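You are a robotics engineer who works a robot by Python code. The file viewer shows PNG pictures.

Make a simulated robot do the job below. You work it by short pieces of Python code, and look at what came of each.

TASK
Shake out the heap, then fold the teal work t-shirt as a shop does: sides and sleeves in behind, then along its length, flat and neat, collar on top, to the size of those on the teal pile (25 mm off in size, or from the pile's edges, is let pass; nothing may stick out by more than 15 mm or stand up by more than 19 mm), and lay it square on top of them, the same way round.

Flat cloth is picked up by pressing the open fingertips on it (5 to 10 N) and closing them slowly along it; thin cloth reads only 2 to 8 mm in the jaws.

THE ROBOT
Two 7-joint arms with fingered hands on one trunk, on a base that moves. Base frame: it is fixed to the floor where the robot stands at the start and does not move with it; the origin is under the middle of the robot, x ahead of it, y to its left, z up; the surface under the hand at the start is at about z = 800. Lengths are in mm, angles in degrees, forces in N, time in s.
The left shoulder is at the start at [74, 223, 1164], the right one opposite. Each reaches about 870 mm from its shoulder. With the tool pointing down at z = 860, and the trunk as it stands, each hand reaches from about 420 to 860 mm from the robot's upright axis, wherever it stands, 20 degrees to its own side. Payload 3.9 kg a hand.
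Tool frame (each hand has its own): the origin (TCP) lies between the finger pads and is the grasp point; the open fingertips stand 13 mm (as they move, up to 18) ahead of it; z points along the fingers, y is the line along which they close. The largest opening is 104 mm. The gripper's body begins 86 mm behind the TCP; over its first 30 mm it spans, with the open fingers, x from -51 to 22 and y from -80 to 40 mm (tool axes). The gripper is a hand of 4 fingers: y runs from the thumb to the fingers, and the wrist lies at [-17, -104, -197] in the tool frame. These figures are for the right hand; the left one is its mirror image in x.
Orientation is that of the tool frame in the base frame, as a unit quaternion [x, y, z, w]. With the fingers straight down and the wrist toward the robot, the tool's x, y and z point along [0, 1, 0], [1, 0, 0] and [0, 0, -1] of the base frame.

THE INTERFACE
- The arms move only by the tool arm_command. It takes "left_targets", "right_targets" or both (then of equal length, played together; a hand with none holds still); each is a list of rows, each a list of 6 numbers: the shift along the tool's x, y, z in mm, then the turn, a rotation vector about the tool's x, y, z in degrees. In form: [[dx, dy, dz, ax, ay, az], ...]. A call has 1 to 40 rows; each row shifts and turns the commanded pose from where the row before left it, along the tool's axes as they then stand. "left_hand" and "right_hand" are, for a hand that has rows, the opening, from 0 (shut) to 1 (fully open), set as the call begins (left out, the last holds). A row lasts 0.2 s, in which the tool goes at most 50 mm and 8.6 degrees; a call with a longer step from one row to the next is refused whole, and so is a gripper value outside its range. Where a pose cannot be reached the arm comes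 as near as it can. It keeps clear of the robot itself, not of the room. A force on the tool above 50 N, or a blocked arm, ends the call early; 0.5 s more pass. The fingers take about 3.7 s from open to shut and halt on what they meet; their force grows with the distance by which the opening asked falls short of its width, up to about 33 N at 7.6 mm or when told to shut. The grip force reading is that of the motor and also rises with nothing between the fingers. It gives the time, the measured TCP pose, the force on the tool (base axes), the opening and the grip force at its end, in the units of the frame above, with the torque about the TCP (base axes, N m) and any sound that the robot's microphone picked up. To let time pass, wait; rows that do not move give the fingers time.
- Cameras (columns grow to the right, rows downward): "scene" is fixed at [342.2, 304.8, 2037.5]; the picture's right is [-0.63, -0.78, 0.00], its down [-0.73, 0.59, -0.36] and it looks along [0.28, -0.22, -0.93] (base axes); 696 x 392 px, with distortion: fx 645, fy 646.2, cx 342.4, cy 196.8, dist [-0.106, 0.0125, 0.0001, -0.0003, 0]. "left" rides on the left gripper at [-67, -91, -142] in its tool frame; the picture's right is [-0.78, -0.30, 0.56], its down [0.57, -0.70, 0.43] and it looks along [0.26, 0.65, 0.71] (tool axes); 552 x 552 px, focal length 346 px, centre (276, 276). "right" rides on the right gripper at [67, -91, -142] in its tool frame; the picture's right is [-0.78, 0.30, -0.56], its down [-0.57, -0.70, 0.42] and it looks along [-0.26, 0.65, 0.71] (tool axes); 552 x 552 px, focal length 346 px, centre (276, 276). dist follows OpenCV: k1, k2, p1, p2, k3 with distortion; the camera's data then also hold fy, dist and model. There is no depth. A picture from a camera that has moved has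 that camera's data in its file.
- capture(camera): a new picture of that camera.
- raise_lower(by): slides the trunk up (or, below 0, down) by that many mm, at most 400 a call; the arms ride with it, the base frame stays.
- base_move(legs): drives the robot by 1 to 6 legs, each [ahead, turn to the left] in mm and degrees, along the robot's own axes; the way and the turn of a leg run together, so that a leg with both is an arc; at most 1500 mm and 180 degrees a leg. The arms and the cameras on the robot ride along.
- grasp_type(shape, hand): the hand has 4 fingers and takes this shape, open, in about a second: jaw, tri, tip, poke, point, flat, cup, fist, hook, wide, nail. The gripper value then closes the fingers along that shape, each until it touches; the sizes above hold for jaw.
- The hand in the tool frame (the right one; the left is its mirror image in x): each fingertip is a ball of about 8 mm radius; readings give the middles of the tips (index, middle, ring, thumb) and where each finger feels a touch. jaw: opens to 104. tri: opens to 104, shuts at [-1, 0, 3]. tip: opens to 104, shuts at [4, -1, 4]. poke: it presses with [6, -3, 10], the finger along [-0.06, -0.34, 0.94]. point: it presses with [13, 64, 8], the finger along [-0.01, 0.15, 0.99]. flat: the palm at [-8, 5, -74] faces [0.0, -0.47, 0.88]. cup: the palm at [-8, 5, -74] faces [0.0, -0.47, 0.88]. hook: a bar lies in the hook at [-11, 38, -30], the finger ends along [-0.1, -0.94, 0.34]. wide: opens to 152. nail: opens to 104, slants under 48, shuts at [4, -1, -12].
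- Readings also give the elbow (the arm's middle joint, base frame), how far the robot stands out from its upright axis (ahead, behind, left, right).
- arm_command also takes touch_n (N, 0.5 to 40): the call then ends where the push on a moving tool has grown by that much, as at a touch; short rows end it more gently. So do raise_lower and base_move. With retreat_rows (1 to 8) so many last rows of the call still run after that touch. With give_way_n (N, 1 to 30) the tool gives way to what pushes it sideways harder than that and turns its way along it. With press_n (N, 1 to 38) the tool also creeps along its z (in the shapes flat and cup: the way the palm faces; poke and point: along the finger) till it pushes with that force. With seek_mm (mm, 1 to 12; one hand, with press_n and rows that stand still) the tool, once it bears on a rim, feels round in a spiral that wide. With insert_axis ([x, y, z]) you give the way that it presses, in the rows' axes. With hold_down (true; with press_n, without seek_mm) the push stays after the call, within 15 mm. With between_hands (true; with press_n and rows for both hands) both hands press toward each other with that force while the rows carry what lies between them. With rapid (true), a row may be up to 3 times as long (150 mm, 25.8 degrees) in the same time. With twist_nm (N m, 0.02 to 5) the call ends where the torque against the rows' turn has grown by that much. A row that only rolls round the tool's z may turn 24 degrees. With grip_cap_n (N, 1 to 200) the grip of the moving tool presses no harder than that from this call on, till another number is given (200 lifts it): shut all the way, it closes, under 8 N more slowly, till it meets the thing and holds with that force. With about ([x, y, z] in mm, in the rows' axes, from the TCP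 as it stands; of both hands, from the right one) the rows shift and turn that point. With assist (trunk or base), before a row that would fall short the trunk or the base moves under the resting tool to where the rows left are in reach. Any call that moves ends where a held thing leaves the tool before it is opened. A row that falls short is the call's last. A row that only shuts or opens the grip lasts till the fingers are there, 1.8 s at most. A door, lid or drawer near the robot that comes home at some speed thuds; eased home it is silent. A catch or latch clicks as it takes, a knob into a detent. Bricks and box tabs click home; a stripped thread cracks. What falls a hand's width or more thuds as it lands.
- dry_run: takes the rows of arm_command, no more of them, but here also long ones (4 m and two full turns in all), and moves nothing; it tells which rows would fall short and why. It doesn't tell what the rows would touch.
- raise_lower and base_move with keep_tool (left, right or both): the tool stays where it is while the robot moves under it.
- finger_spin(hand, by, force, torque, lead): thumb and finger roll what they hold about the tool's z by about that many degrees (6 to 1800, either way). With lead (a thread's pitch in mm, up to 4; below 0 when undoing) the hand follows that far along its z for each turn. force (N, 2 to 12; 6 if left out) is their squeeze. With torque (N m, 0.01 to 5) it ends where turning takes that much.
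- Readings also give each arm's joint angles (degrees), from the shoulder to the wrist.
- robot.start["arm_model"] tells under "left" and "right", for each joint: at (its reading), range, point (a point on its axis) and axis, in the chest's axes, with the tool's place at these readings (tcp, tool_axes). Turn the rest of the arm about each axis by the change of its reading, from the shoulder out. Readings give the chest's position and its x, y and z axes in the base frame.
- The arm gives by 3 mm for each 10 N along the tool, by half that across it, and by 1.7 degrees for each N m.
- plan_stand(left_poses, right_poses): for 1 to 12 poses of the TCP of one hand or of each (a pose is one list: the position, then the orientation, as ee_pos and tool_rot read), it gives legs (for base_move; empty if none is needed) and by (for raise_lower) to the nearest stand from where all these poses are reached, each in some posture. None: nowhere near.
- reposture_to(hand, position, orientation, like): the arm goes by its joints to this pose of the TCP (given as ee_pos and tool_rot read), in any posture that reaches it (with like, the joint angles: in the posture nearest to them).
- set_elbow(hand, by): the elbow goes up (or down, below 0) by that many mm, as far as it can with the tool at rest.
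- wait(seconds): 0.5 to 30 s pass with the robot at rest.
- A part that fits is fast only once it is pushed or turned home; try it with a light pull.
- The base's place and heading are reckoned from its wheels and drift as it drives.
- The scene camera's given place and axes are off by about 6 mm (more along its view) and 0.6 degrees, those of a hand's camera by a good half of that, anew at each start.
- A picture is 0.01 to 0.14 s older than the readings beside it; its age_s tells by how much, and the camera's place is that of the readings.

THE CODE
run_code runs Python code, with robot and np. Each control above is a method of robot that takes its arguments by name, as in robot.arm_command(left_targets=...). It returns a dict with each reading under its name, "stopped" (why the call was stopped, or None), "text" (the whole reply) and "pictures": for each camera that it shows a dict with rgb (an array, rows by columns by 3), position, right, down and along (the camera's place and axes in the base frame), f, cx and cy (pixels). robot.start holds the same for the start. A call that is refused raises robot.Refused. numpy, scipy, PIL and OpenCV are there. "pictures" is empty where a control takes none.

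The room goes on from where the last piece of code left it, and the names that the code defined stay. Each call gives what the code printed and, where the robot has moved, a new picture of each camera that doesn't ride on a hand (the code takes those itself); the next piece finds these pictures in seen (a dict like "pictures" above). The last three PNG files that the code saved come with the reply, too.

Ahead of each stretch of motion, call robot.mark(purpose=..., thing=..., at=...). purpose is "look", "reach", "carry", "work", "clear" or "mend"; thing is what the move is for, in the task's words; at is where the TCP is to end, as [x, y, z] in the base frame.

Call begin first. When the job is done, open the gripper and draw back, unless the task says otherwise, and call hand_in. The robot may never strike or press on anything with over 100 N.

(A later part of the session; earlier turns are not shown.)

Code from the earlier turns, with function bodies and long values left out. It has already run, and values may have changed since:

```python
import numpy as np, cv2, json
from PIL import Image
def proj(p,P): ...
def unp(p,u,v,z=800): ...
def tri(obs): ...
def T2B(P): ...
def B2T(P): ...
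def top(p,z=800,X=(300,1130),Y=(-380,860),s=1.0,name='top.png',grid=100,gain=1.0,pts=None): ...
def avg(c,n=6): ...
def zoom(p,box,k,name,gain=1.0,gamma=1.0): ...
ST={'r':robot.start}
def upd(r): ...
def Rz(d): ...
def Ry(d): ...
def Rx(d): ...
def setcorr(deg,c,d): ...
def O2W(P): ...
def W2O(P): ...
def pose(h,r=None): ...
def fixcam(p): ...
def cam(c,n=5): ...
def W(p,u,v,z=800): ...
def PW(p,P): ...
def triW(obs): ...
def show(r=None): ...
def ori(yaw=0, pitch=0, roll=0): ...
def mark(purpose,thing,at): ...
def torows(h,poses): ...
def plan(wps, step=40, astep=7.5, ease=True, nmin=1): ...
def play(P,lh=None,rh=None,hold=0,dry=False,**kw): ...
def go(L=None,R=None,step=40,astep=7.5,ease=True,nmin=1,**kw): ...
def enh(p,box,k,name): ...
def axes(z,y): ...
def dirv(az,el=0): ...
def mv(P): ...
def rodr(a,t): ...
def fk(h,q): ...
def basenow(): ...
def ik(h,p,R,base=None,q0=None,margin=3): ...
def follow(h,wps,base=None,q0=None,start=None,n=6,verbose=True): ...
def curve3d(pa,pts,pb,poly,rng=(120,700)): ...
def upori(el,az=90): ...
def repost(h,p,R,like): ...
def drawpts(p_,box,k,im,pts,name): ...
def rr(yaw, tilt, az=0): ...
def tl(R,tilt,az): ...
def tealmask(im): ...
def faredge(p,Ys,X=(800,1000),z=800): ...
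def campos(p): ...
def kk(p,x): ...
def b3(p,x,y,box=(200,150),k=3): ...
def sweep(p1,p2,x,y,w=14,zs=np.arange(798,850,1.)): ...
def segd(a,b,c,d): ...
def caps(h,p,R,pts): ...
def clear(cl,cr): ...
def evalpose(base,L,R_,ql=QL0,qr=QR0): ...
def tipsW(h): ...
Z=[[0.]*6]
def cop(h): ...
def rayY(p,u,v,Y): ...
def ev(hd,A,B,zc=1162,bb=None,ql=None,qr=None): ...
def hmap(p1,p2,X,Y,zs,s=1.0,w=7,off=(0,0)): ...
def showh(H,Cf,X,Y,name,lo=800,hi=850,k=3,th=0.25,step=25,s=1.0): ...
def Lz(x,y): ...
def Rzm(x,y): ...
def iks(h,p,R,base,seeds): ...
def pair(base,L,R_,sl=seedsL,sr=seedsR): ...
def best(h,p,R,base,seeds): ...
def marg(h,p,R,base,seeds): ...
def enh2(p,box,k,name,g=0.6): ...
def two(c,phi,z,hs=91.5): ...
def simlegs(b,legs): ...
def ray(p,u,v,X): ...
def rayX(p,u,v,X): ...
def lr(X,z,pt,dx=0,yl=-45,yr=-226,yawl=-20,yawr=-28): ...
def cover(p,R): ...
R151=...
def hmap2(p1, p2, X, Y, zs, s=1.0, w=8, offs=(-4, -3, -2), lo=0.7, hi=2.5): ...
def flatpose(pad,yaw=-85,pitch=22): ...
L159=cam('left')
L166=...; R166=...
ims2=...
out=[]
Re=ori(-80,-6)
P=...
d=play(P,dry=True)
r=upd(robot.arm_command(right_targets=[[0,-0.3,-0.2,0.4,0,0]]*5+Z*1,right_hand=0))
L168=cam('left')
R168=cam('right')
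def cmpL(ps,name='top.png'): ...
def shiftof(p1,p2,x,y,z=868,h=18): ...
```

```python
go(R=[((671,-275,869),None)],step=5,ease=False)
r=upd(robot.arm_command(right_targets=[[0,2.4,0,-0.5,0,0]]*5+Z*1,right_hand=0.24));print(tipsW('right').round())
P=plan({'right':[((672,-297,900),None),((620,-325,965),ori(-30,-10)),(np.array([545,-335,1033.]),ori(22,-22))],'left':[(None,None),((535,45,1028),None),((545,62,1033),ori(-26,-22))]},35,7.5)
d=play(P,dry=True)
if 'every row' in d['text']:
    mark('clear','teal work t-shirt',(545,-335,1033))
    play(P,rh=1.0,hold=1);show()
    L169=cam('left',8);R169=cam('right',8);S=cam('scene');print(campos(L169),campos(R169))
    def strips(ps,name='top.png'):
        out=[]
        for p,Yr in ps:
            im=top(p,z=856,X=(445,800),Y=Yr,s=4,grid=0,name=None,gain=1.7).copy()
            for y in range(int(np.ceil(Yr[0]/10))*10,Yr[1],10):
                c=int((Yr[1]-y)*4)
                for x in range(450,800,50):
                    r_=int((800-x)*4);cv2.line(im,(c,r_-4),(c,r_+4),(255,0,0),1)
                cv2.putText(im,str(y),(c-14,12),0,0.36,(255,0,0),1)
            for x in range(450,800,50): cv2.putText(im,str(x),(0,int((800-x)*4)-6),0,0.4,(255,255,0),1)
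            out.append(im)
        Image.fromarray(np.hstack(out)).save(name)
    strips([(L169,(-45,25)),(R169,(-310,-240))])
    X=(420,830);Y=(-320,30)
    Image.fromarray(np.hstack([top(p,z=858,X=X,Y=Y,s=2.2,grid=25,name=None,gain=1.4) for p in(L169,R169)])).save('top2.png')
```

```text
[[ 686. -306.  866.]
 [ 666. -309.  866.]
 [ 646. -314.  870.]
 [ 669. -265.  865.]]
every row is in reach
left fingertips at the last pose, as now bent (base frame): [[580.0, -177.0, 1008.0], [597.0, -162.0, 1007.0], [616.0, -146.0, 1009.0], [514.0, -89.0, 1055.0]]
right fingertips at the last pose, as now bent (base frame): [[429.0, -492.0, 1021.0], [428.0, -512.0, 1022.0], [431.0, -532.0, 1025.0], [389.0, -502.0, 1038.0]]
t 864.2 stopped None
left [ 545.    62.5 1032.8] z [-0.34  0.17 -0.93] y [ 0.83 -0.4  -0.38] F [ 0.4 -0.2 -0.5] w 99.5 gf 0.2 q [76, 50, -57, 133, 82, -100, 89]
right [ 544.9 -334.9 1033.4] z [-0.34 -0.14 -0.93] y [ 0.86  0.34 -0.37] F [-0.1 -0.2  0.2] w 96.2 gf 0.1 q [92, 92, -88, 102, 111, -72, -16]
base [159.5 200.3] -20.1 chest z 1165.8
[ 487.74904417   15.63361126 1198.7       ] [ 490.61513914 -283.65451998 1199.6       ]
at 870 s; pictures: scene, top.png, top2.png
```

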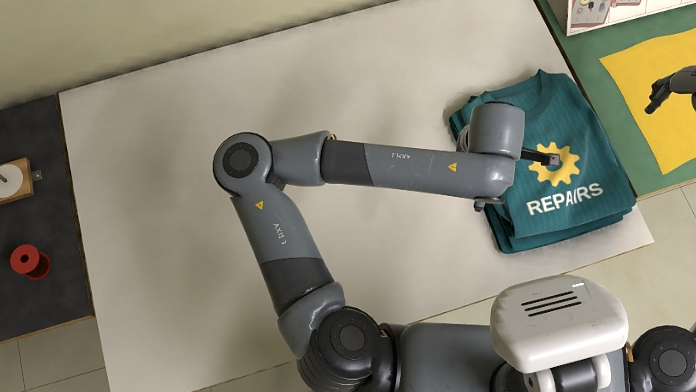

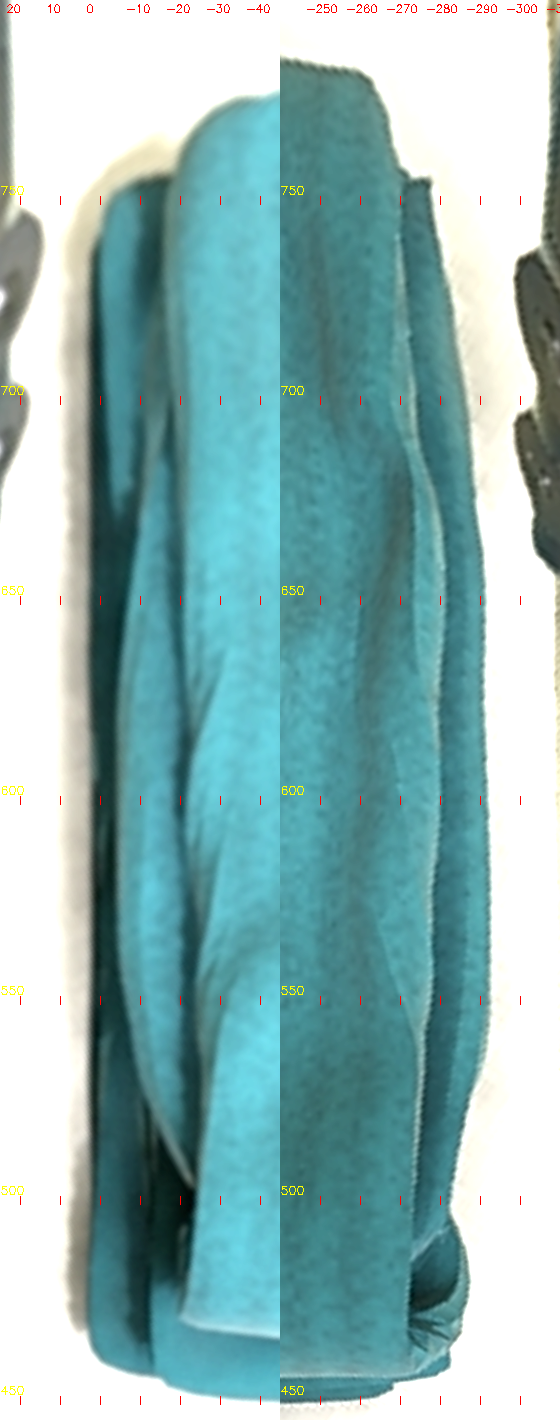

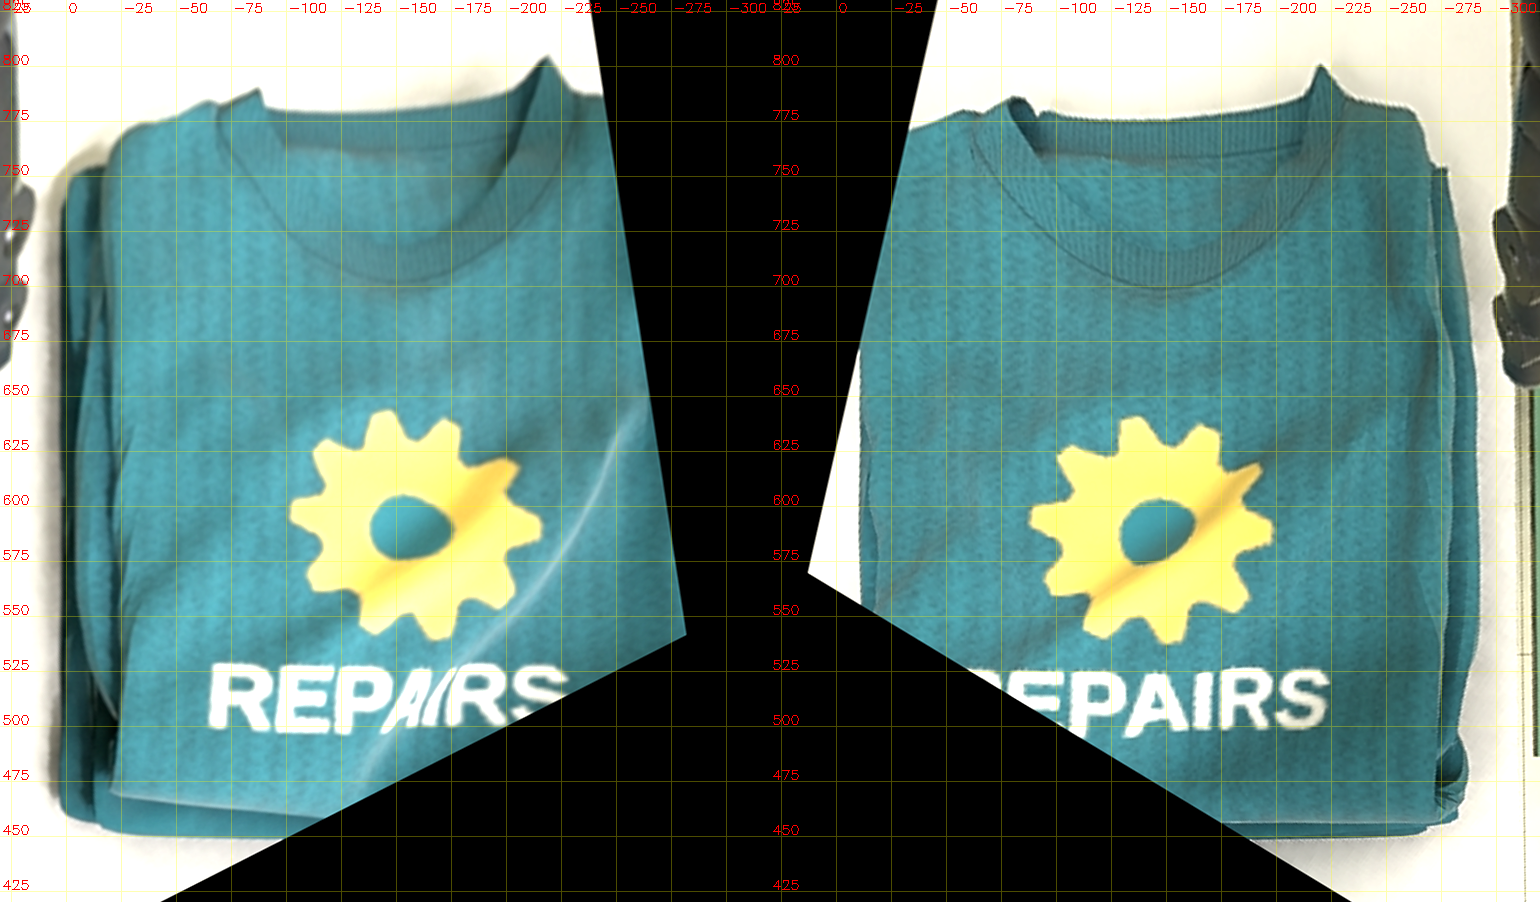

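```python
X=(470,820);Y=(-300,10)
H,Cf=hmap2(L169,R169,X,Y,np.arange(835,900,1.0),w=6,offs=(-4,-3.25,-2.5,-1.75,-1))
showh(H,Cf,X,Y,'h.png',lo=835,hi=895,step=20,k=3,th=0.2)
Image.fromarray(np.hstack([enh2(L169,(0,0,552,552),1.3,'l.png',.8),enh2(R169,(0,0,552,552),1.3,'l.png',.8)])).save('l.png')
```

```text
at 870 s; pictures: h.png, l.png
```

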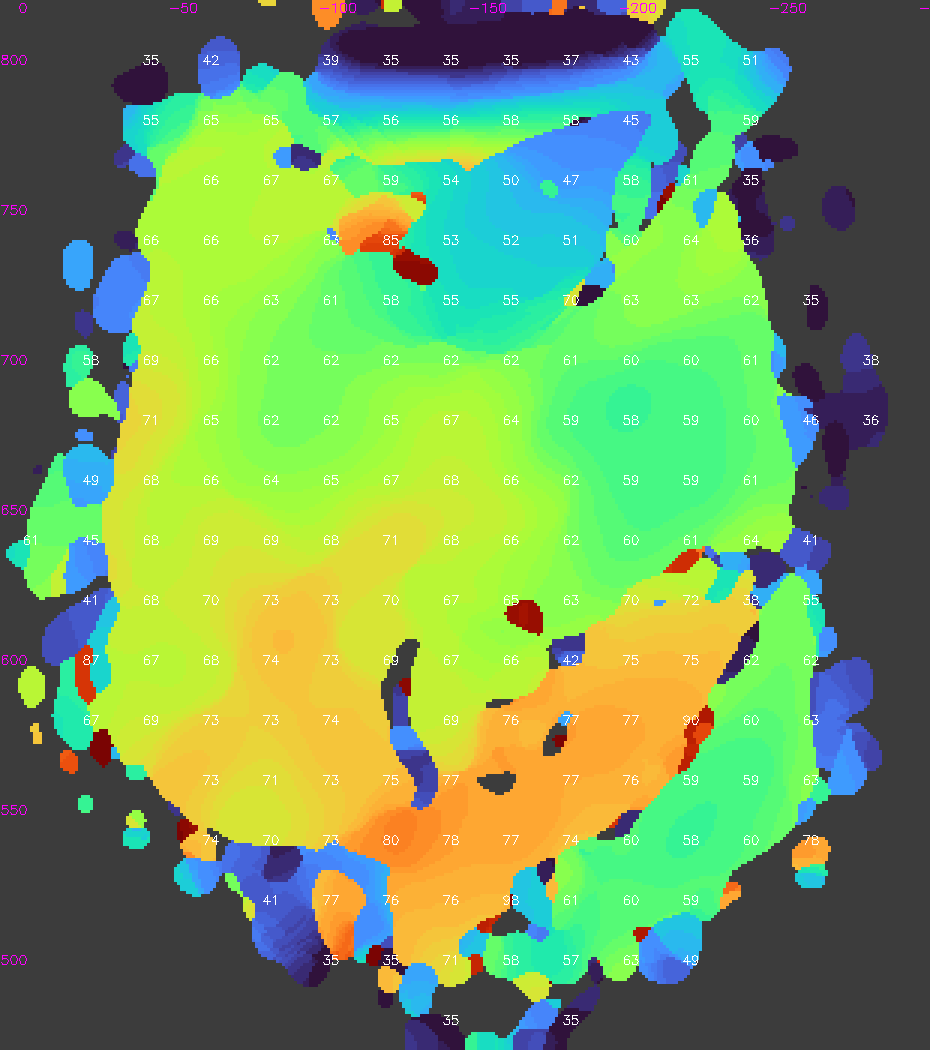

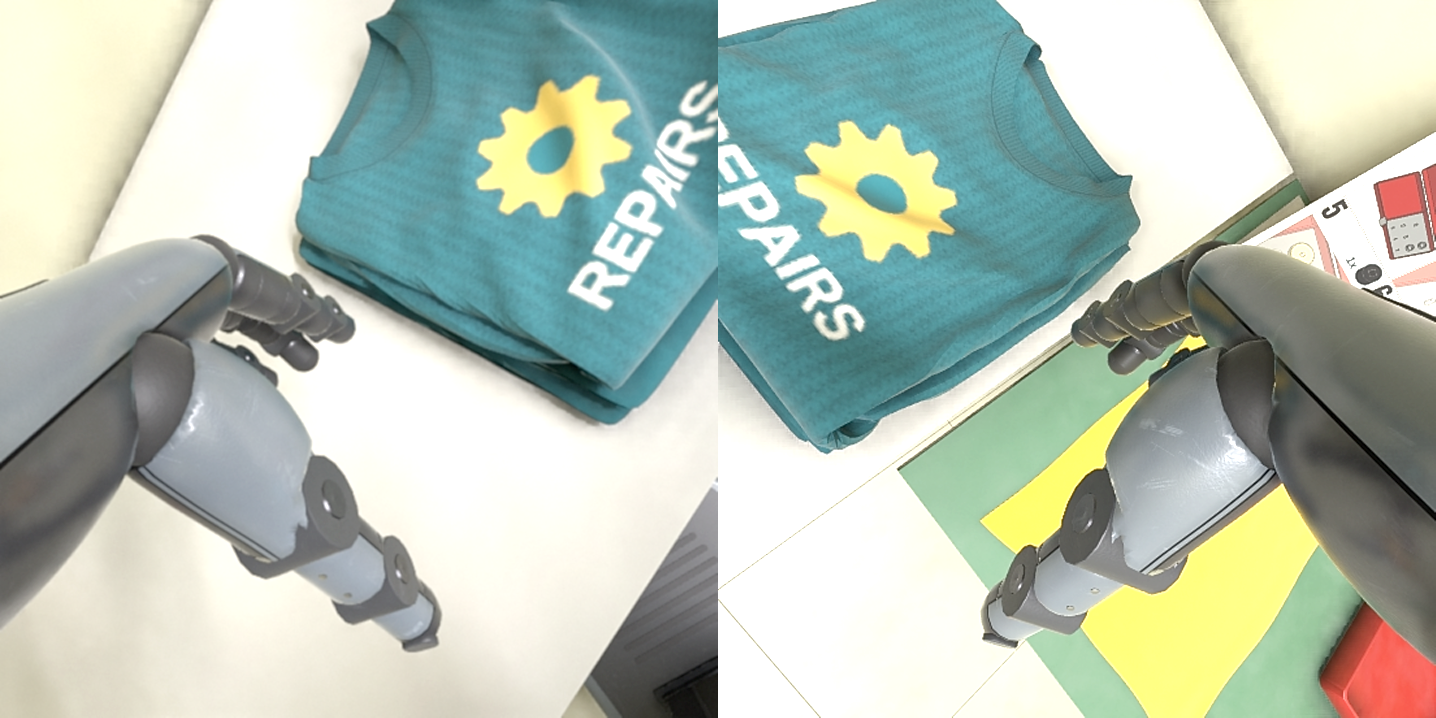

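```python
Rt=tl(ori(14,0),30,-90)
th=np.array(ST['r']['left_fingertips'][3]);print(th)
def viathumb(p): return (np.array(p,float)-Rt@th,Rt)
P=plan({'left':[((600,55,950),tl(ori(-5,-10),15,-90)),viathumb((578,22,880)),viathumb((578,16,843))]},30,7.5)
Pall=plan({'left':[((600,55,950),tl(ori(-5,-10),15,-90)),viathumb((578,22,880)),viathumb((578,16,843)),viathumb((578,-22,849))]},30,7.5)
d=play(Pall,dry=True)
if 'every row' in d['text']:
    mark('reach','teal work t-shirt left edge',viathumb((578,16,843))[0])
    play(P,hold=1);show();print(tipsW('left').round())
    L170=cam('left');print(campos(L170))
    top(L170,z=852,X=(500,800),Y=(-70,50),s=3.5,grid=25,name='top.png',gain=1.5,pts=tipsW('left'))
    enh2(L170,(0,0,552,552),1.5,'l.png',.7)
```

```text
[  0.  -60.3   0.9]
every row is in reach
left fingertips at the last pose, as now bent (base frame): [[668.0, -251.0, 839.0], [671.0, -231.0, 826.0], [673.0, -209.0, 817.0], [553.0, -221.0, 849.0]]
t 874.3 stopped None
left [635.6  27.8 836.2] z [-0.01 -0.5  -0.86] y [ 0.97  0.21 -0.13] F [ 0.4  0.1 -0.4] w 99.5 gf 0.0 q [47, 47, -79, 123, 13, -78, 138]
right [ 544.6 -334.9 1033.3] z [-0.35 -0.14 -0.93] y [ 0.86  0.34 -0.37] F [ 0.1 -0.1  0.2] w 96.2 gf 0.0 q [92, 92, -88, 102, 111, -72, -15]
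base [159.5 200.3] -20.1 chest z 1165.3
[[696.  28. 832.]
 [691.  47. 820.]
 [685.  68. 811.]
 [577.  15. 843.]]
[ 564.16305053   24.54986794 1003.7       ]
at 876 s; pictures: scene, top.png, l.png
```

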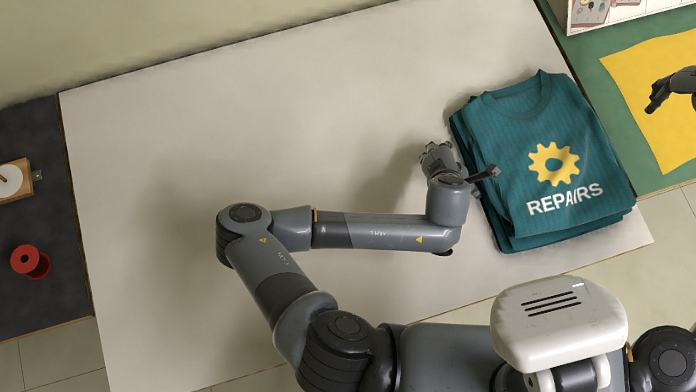

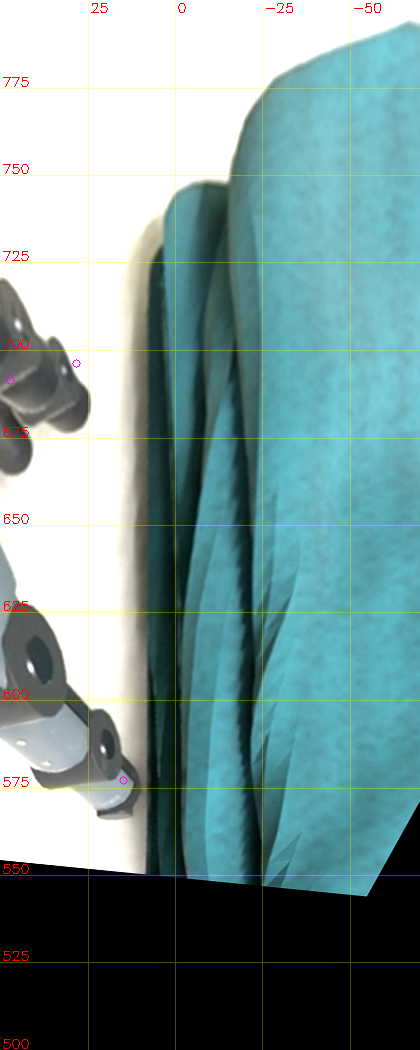

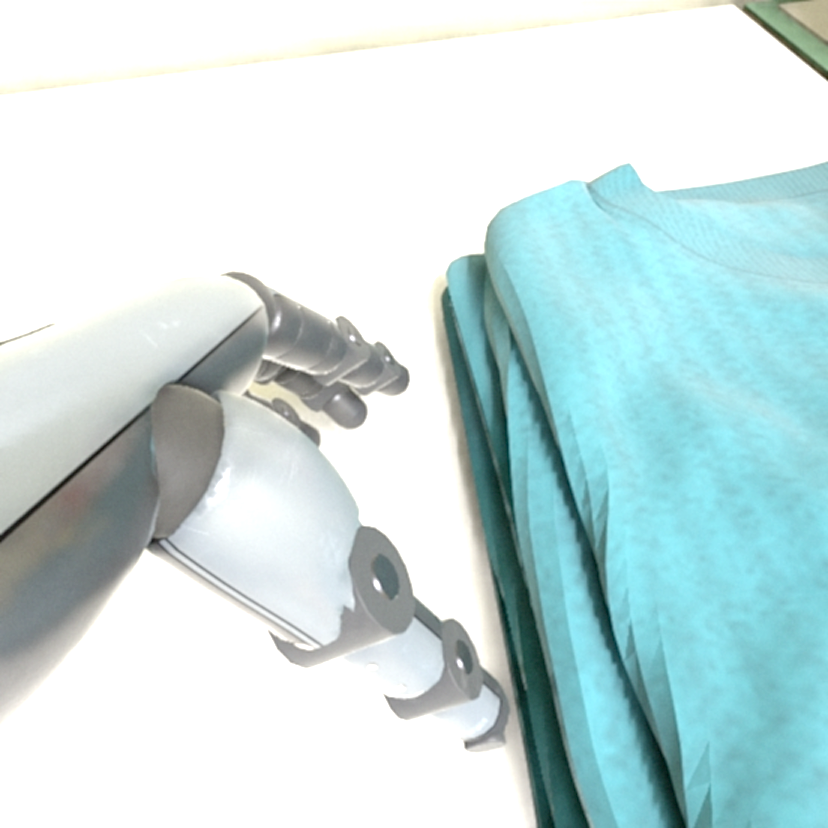

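```python
Rt=tl(ori(22,8),30,-90)
for p in((578,4,845),(578,-23,849)):
    q,R=viathumb(p);print([(q+R@np.array(t)).round().tolist() for t in ST['r']['left_fingertips']])
P=plan({'left':[viathumb((578,6,845)),viathumb((578,-6,848)),viathumb((578,-24,849.5))]},5,4)
d=play(P,dry=True)
if 'every row' in d['text']:
    mark('work','teal work t-shirt left edge',viathumb((578,-24,849.5))[0])
    play(P,hold=1,touch_n=4);show();print(tipsW('left').round())
    L171=cam('left')
    go(L=[viathumb((578,-10,854)),viathumb((578,16,862))],step=12,hold=1);show()
    L172=cam('left');print(campos(L172))
    Image.fromarray(np.hstack([top(p,z=852,X=(500,800),Y=(-70,50),s=3.5,grid=25,name=None,gain=1.5) for p in(L170,L171,L172)])).save('top.png')
    Image.fromarray(np.hstack([enh2(L171,(0,0,552,552),1.3,'l.png',.8),enh2(L172,(0,0,552,552),1.3,'l.png',.8)])).save('l.png')
```

```text
[[693.0, 40.0, 841.0], [685.0, 58.0, 829.0], [676.0, 78.0, 821.0], [578.0, 4.0, 845.0]]
[[693.0, 13.0, 845.0], [685.0, 31.0, 833.0], [676.0, 51.0, 825.0], [578.0, -23.0, 849.0]]
every row is in reach
left fingertips at the last pose, as now bent (base frame): [[673.0, -229.0, 846.0], [672.0, -209.0, 834.0], [671.0, -187.0, 826.0], [553.0, -223.0, 849.0]]
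t 880.4 stopped None
left [6.332e+02 4.000e-01 8.468e+02] z [ 0.13 -0.45 -0.88] y [ 0.92  0.39 -0.06] F [0.5 0.2 0.5] w 99.8 gf 0.0 q [50, 35, -80, 117, 13, -94, 145]
right [ 544.6 -334.9 1033.4] z [-0.35 -0.14 -0.93] y [ 0.86  0.34 -0.37] F [0.  0.  0.3] w 96.2 gf 0.0 q [92, 92, -88, 102, 111, -72, -15]
base [159.5 200.3] -20.1 chest z 1165.9
[[693.  13. 846.]
 [685.  31. 834.]
 [675.  51. 826.]
 [578. -24. 850.]]
t 883.1 stopped None
left [634.1  40.  859. ] z [ 0.13 -0.45 -0.88] y [ 0.92  0.39 -0.06] F [ 0.5  0.1 -0.2] w 98.7 gf 0.0 q [48, 43, -78, 125, 12, -94, 144]
right [ 544.7 -334.9 1033.5] z [-0.34 -0.14 -0.93] y [ 0.86  0.34 -0.37] F [-0.1 -0.2  0.2] w 96.2 gf 0.2 q [92, 92, -88, 102, 111, -72, -15]
base [159.5 200.3] -20.1 chest z 1165.2
[ 556.67803735   14.96735377 1021.5       ]
at 884 s; pictures: scene, top.png, l.png
```

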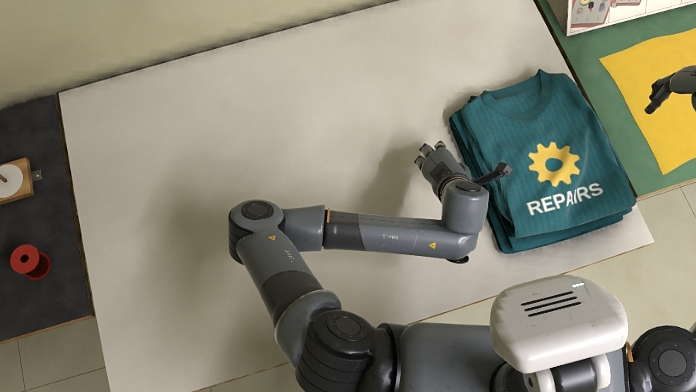

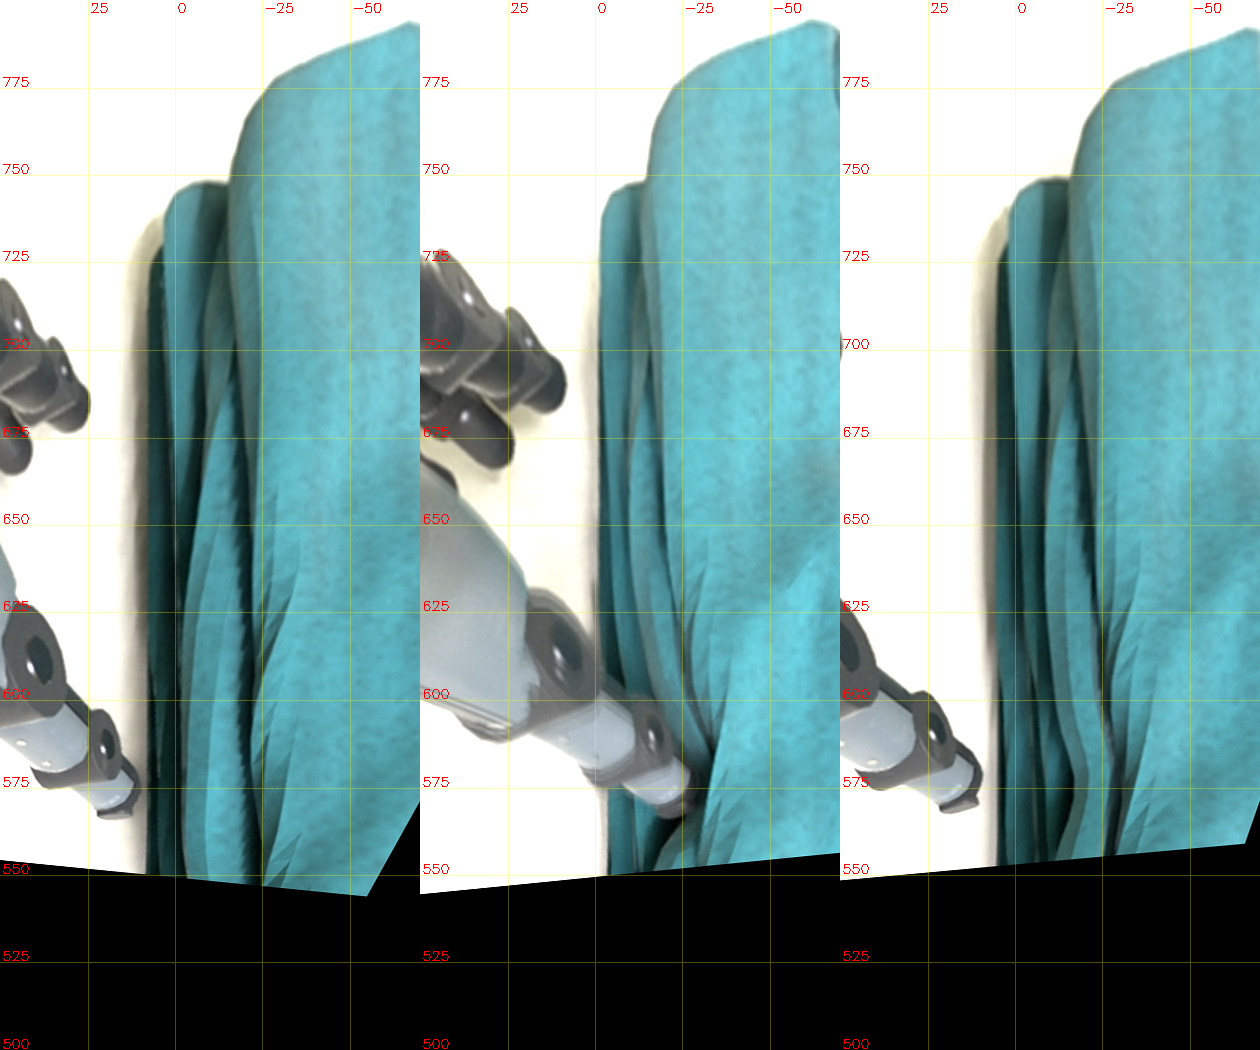

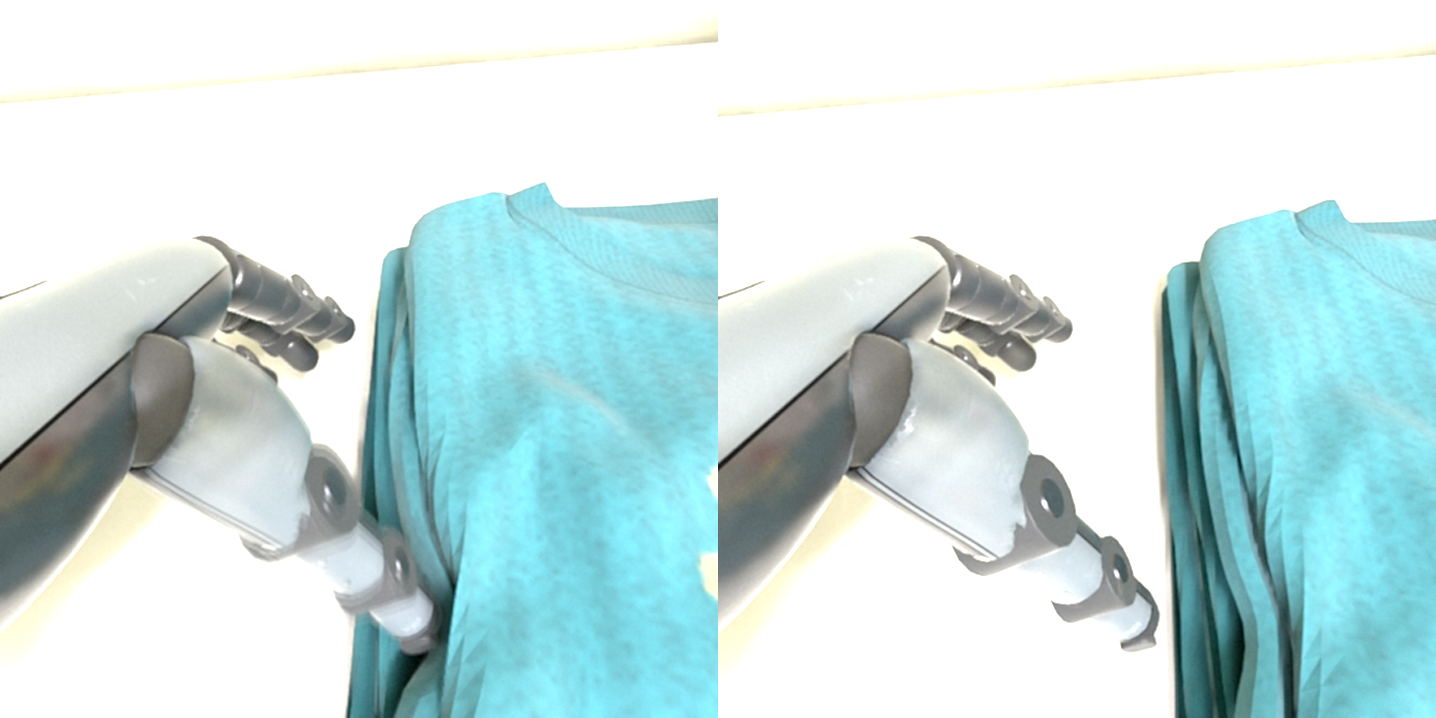

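```python
show()
print(tipsW('left')); print(tipsW('right'))
import inspect
s=cam('scene'); l=cam('left'); r=cam('right')
from PIL import Image
Image.fromarray(s['rgb']).resize((1392,784),Image.LANCZOS).save('s.png')
Image.fromarray(l['rgb']).resize((828,828),Image.LANCZOS).save('l.png')
Image.fromarray(r['rgb']).resize((828,828),Image.LANCZOS).save('r.png')
```

```text
t 883.1 stopped None
left [634.1  40.  859. ] z [ 0.13 -0.45 -0.88] y [ 0.92  0.39 -0.06] F [ 0.5  0.1 -0.2] w 98.7 gf 0.0 q [48, 43, -78, 125, 12, -94, 144]
right [ 544.7 -334.9 1033.5] z [-0.34 -0.14 -0.93] y [ 0.86  0.34 -0.37] F [-0.1 -0.2  0.2] w 96.2 gf 0.2 q [92, 92, -88, 102, 111, -72, -15]
base [159.5 200.3] -20.1 chest z 1165.2
[[693.8  52.  858.3]
 [686.1  70.2 846.7]
 [676.6  90.2 838.7]
 [579.3  16.4 862.1]]
[[ 590.1 -303.6 1009.2]
 [ 598.6 -326.3 1007. ]
 [ 608.5 -347.4 1009.8]
 [ 493.1 -356.5 1054.5]]
at 890 s; pictures: s.png, l.png, r.png
```

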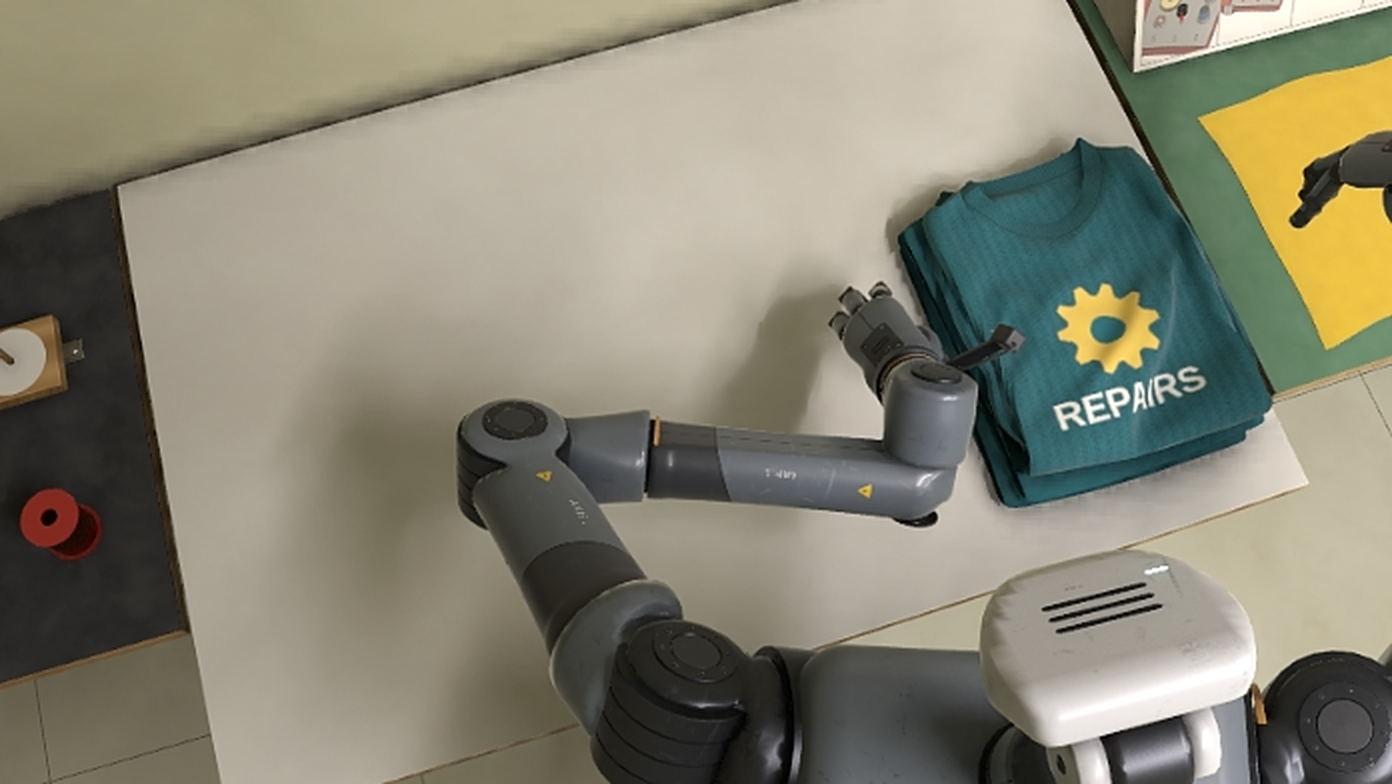

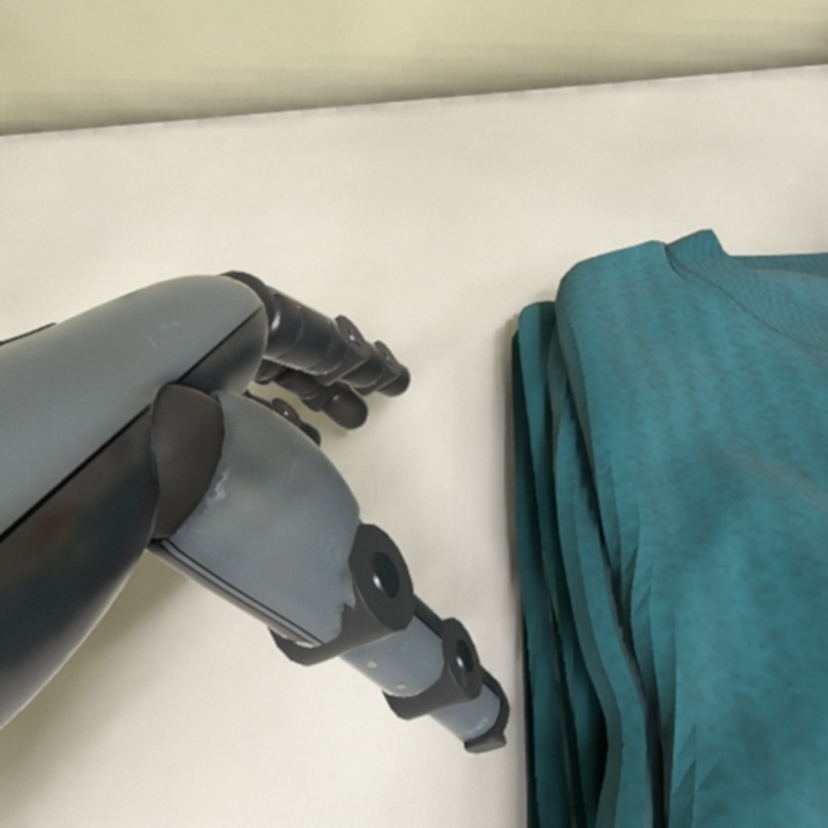

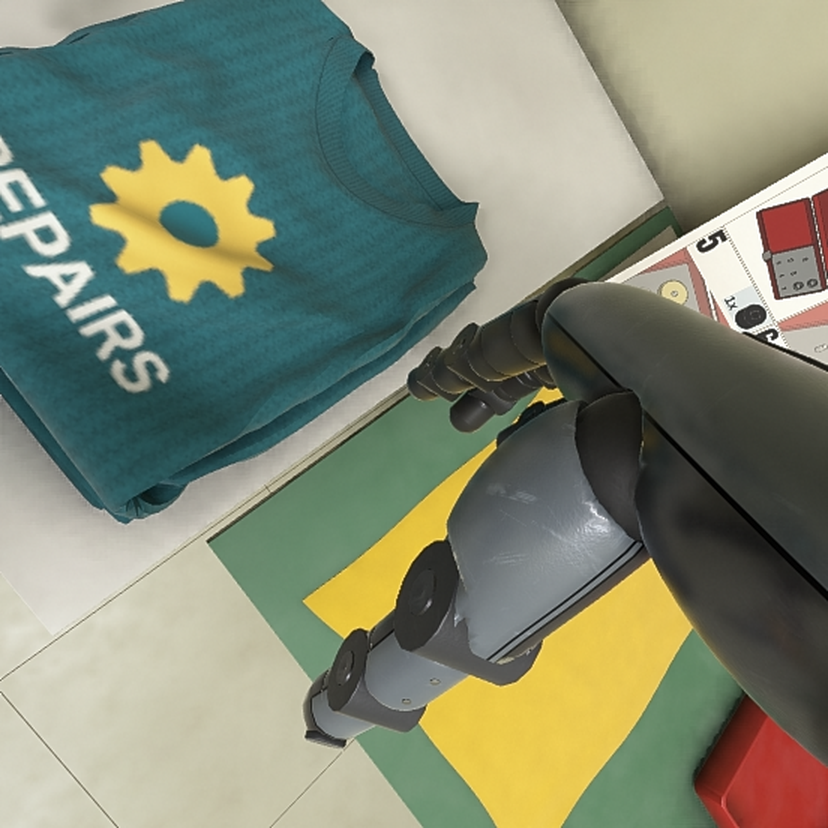

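```python
strips([(r,(-310,-240))],name='st.png')
top(r,z=856,X=(430,830),Y=(-320,20),s=2.5,grid=50,gain=1.5,name='top.png')
print(campos(r))
Rt_r=tl(ori(-22,8),30,90)
print(Rt_r)
```

```text
[ 490.61513914 -283.65451998 1199.6       ]
[[ 0.37460659  0.91816057  0.12903905]
 [ 0.80296477 -0.39084816  0.44998366]
 [ 0.46359193 -0.06495303 -0.88366488]]
at 890 s; pictures: st.png, top.png
```

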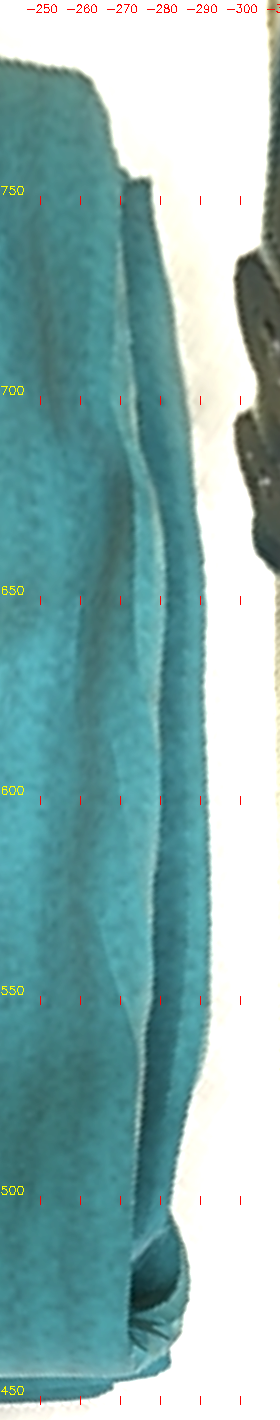

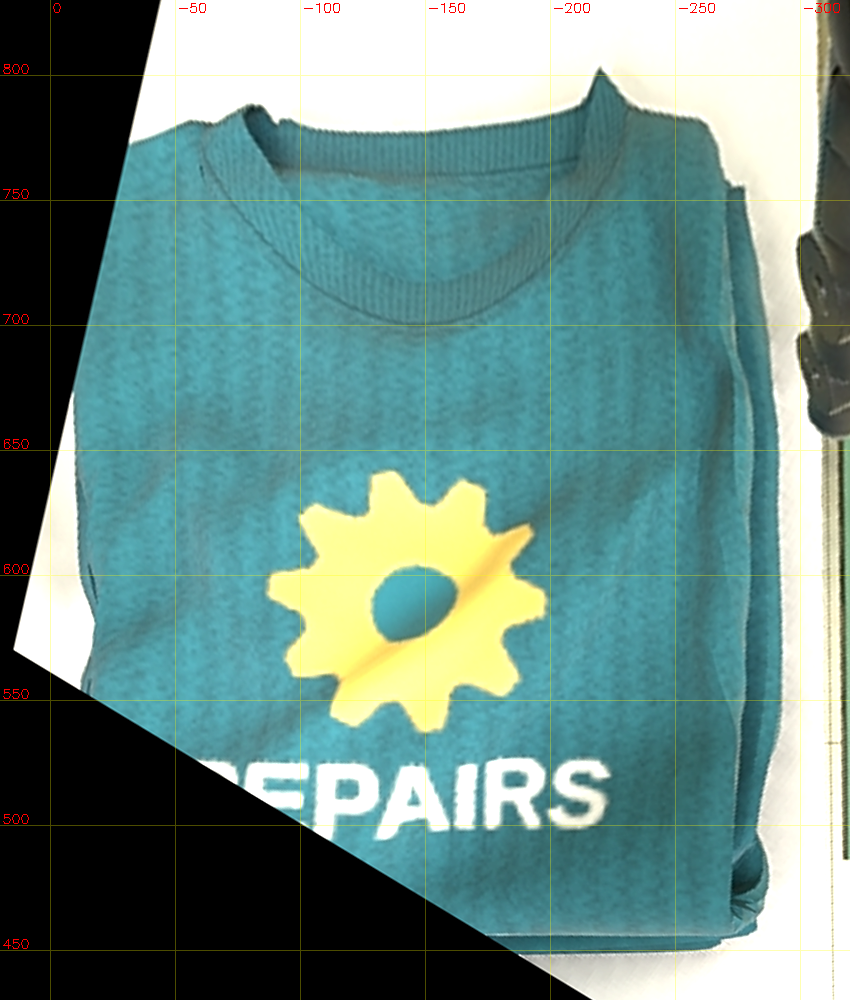

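```python
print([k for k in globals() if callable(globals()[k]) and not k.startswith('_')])
print(th)
from scipy.optimize import least_squares
def tri2(obs,x0):
    f=lambda P: np.concatenate([proj(p,T2B(np.array(P)+np.array(o)))-np.array(uv) for p,uv,o in obs])
    q=least_squares(f,x0);return q.x.round(1),q.fun.round(1)
print(tri2([(s,(1325/2,348/2),(-11,-4,0)),(r,(303/1.5,600/1.5),(0,0,0))],[500,-380,800]))
print(tri2([(s,(1307/2,483/2),(-11,-4,0)),(r,(53/1.5,635/1.5),(0,0,0))],[400,-300,800]))
print(tri2([(s,(1275/2,399/2),(-11,-4,0)),(r,(207/1.5,541/1.5),(0,0,0))],[480,-320,800]))
```

```text
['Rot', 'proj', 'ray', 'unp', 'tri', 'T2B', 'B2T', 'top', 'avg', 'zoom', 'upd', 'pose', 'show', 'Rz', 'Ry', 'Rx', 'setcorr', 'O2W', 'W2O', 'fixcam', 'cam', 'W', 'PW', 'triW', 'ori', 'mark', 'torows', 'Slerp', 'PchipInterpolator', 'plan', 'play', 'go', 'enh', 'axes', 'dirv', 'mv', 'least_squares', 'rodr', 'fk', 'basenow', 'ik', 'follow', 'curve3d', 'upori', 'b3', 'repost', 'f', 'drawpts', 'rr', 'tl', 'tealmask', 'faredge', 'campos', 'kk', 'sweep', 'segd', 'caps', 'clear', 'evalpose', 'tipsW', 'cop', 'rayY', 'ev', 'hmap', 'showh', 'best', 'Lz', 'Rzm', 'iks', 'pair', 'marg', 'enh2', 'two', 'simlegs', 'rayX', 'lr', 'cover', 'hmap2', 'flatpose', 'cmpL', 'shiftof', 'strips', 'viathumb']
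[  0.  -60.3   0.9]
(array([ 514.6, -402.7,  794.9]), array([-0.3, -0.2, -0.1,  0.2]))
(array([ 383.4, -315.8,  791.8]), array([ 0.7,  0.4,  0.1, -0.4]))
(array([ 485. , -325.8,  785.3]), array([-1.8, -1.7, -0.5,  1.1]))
at 890 s; pictures: none, as the robot has not moved
```

```python
Rt=tl(ori(-22,8),30,90)
th=np.array(ST['r']['right_fingertips'])[3]
print(th)
pa=viathumb((562,-322,900)); pb=viathumb((562,-312,846))
print(pa[0],pb[0], (pb[0]+np.array(ST['r']['right_fingertips'])@Rt.T).round(1))
pL,RL=pose('left')
P=plan({'left':[(pL+np.array([-10,15,70]),None),((545,62,1033),ori(-26,-22))],'right':[pa,pb]},step=30,astep=7)
d=play(P,dry=True)
```

```text
[ -1.  -59.8   1.2]
[ 617.12576152 -345.10973529  897.63979842] [ 617.12576152 -335.10973529  843.63979842] [[ 676.2 -347.   843.1]
 [ 667.8 -365.6  829.9]
 [ 658.8 -385.8  821.8]
 [ 562.  -312.   846. ]]
every row is in reach
left fingertips at the last pose, as now bent (base frame): [[580.0, -178.0, 1008.0], [597.0, -162.0, 1007.0], [615.0, -147.0, 1009.0], [513.0, -90.0, 1054.0]]
right fingertips at the last pose, as now bent (base frame): [[529.0, -559.0, 842.0], [514.0, -573.0, 830.0], [499.0, -590.0, 822.0], [435.0, -485.0, 846.0]]
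at 892 s; pictures: scene
```

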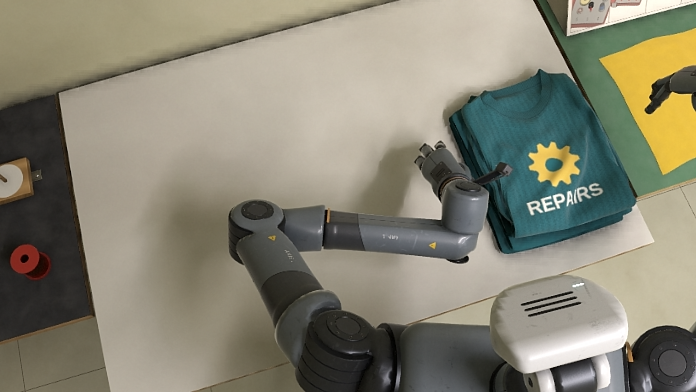

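```python
top(r,z=802,X=(400,950),Y=(-700,-250),s=1.5,grid=50,gain=1.1,name='top.png')
```

```text
at 892 s; pictures: top.png
```

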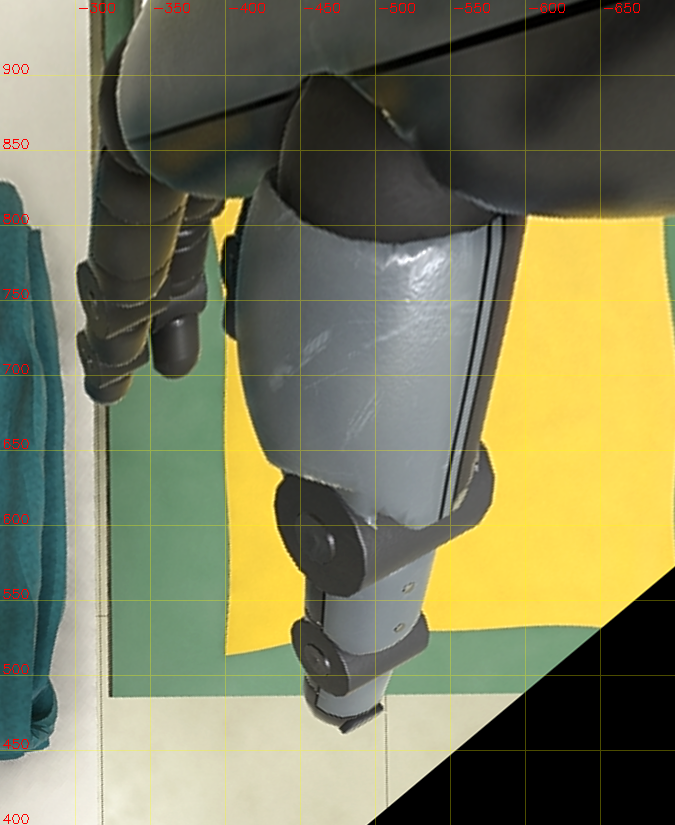

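```python
mark('reach','teal work t-shirt',pb[0])
rr_=play(P,hold=1)
show(); print(tipsW('right'))
l=cam('left'); r=cam('right')
Image.fromarray(r['rgb']).resize((828,828),Image.LANCZOS).save('r.png')
strips([(l,(-45,25))],name='st.png')
```

```text
t 896.6 stopped None
left [ 544.    61.7 1033.3] z [-0.34  0.16 -0.93] y [ 0.83 -0.4  -0.38] F [ 0.6 -0.3 -0.4] w 98.7 gf 0.0 q [76, 50, -56, 133, 81, -100, 90]
right [ 615.9 -335.5  843.4] z [ 0.13  0.45 -0.88] y [ 0.92 -0.39 -0.07] F [-0.2 -0.2  0.7] w 96.2 gf 0.0 q [72, 85, -99, 96, 115, -17, 21]
base [159.5 200.3] -20.1 chest z 1164.1
[[ 674.9 -347.5  842.9]
 [ 666.4 -366.   829.6]
 [ 657.4 -386.2  821.5]
 [ 560.8 -312.2  845.8]]
at 899 s; pictures: scene, r.png, st.png
```

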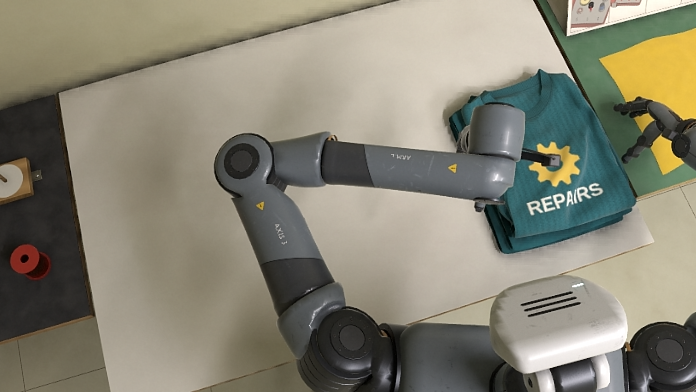

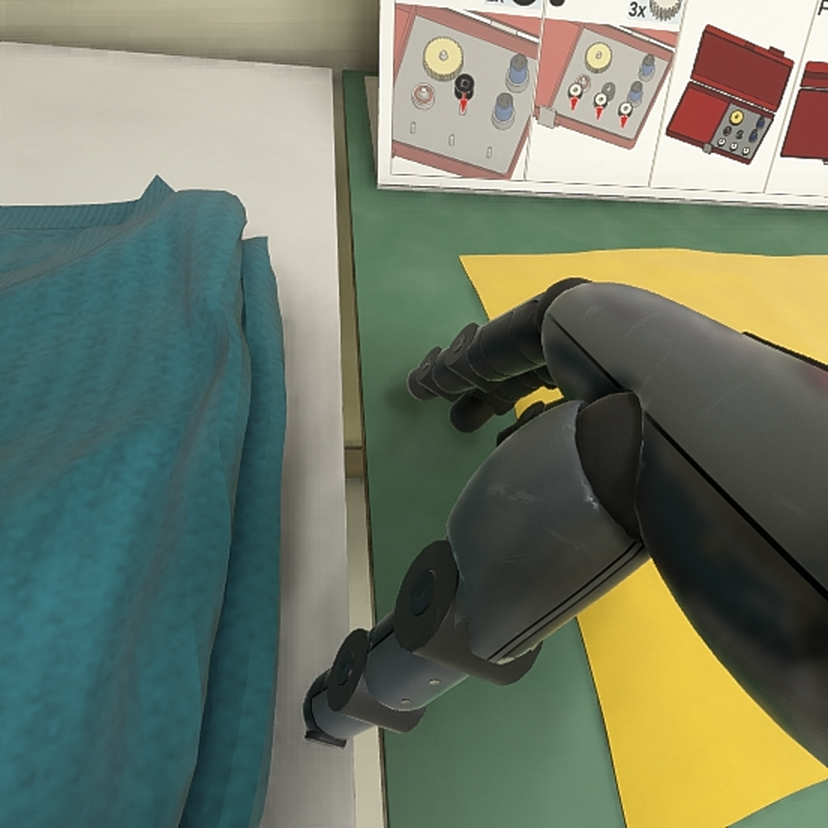

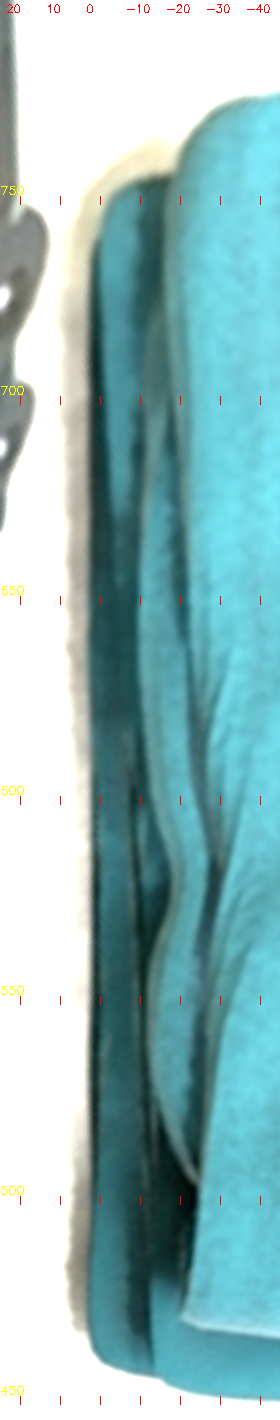

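```python
print(campos(r))
for z in (836,844,852):
    print(z,[B2T(unp(r,np.array(uv)/1.5,z)).round(1) for uv in [(272,760),(279,600),(285,430)]])
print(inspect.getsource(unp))
```

```text
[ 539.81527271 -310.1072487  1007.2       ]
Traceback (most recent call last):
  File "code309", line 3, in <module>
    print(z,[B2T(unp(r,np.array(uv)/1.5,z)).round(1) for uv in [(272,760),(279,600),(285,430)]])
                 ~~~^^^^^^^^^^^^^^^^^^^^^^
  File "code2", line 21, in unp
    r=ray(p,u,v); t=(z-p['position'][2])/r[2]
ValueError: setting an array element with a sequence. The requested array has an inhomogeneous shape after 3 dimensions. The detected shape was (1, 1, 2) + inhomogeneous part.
at 899 s; pictures: none, as the robot has not moved
```

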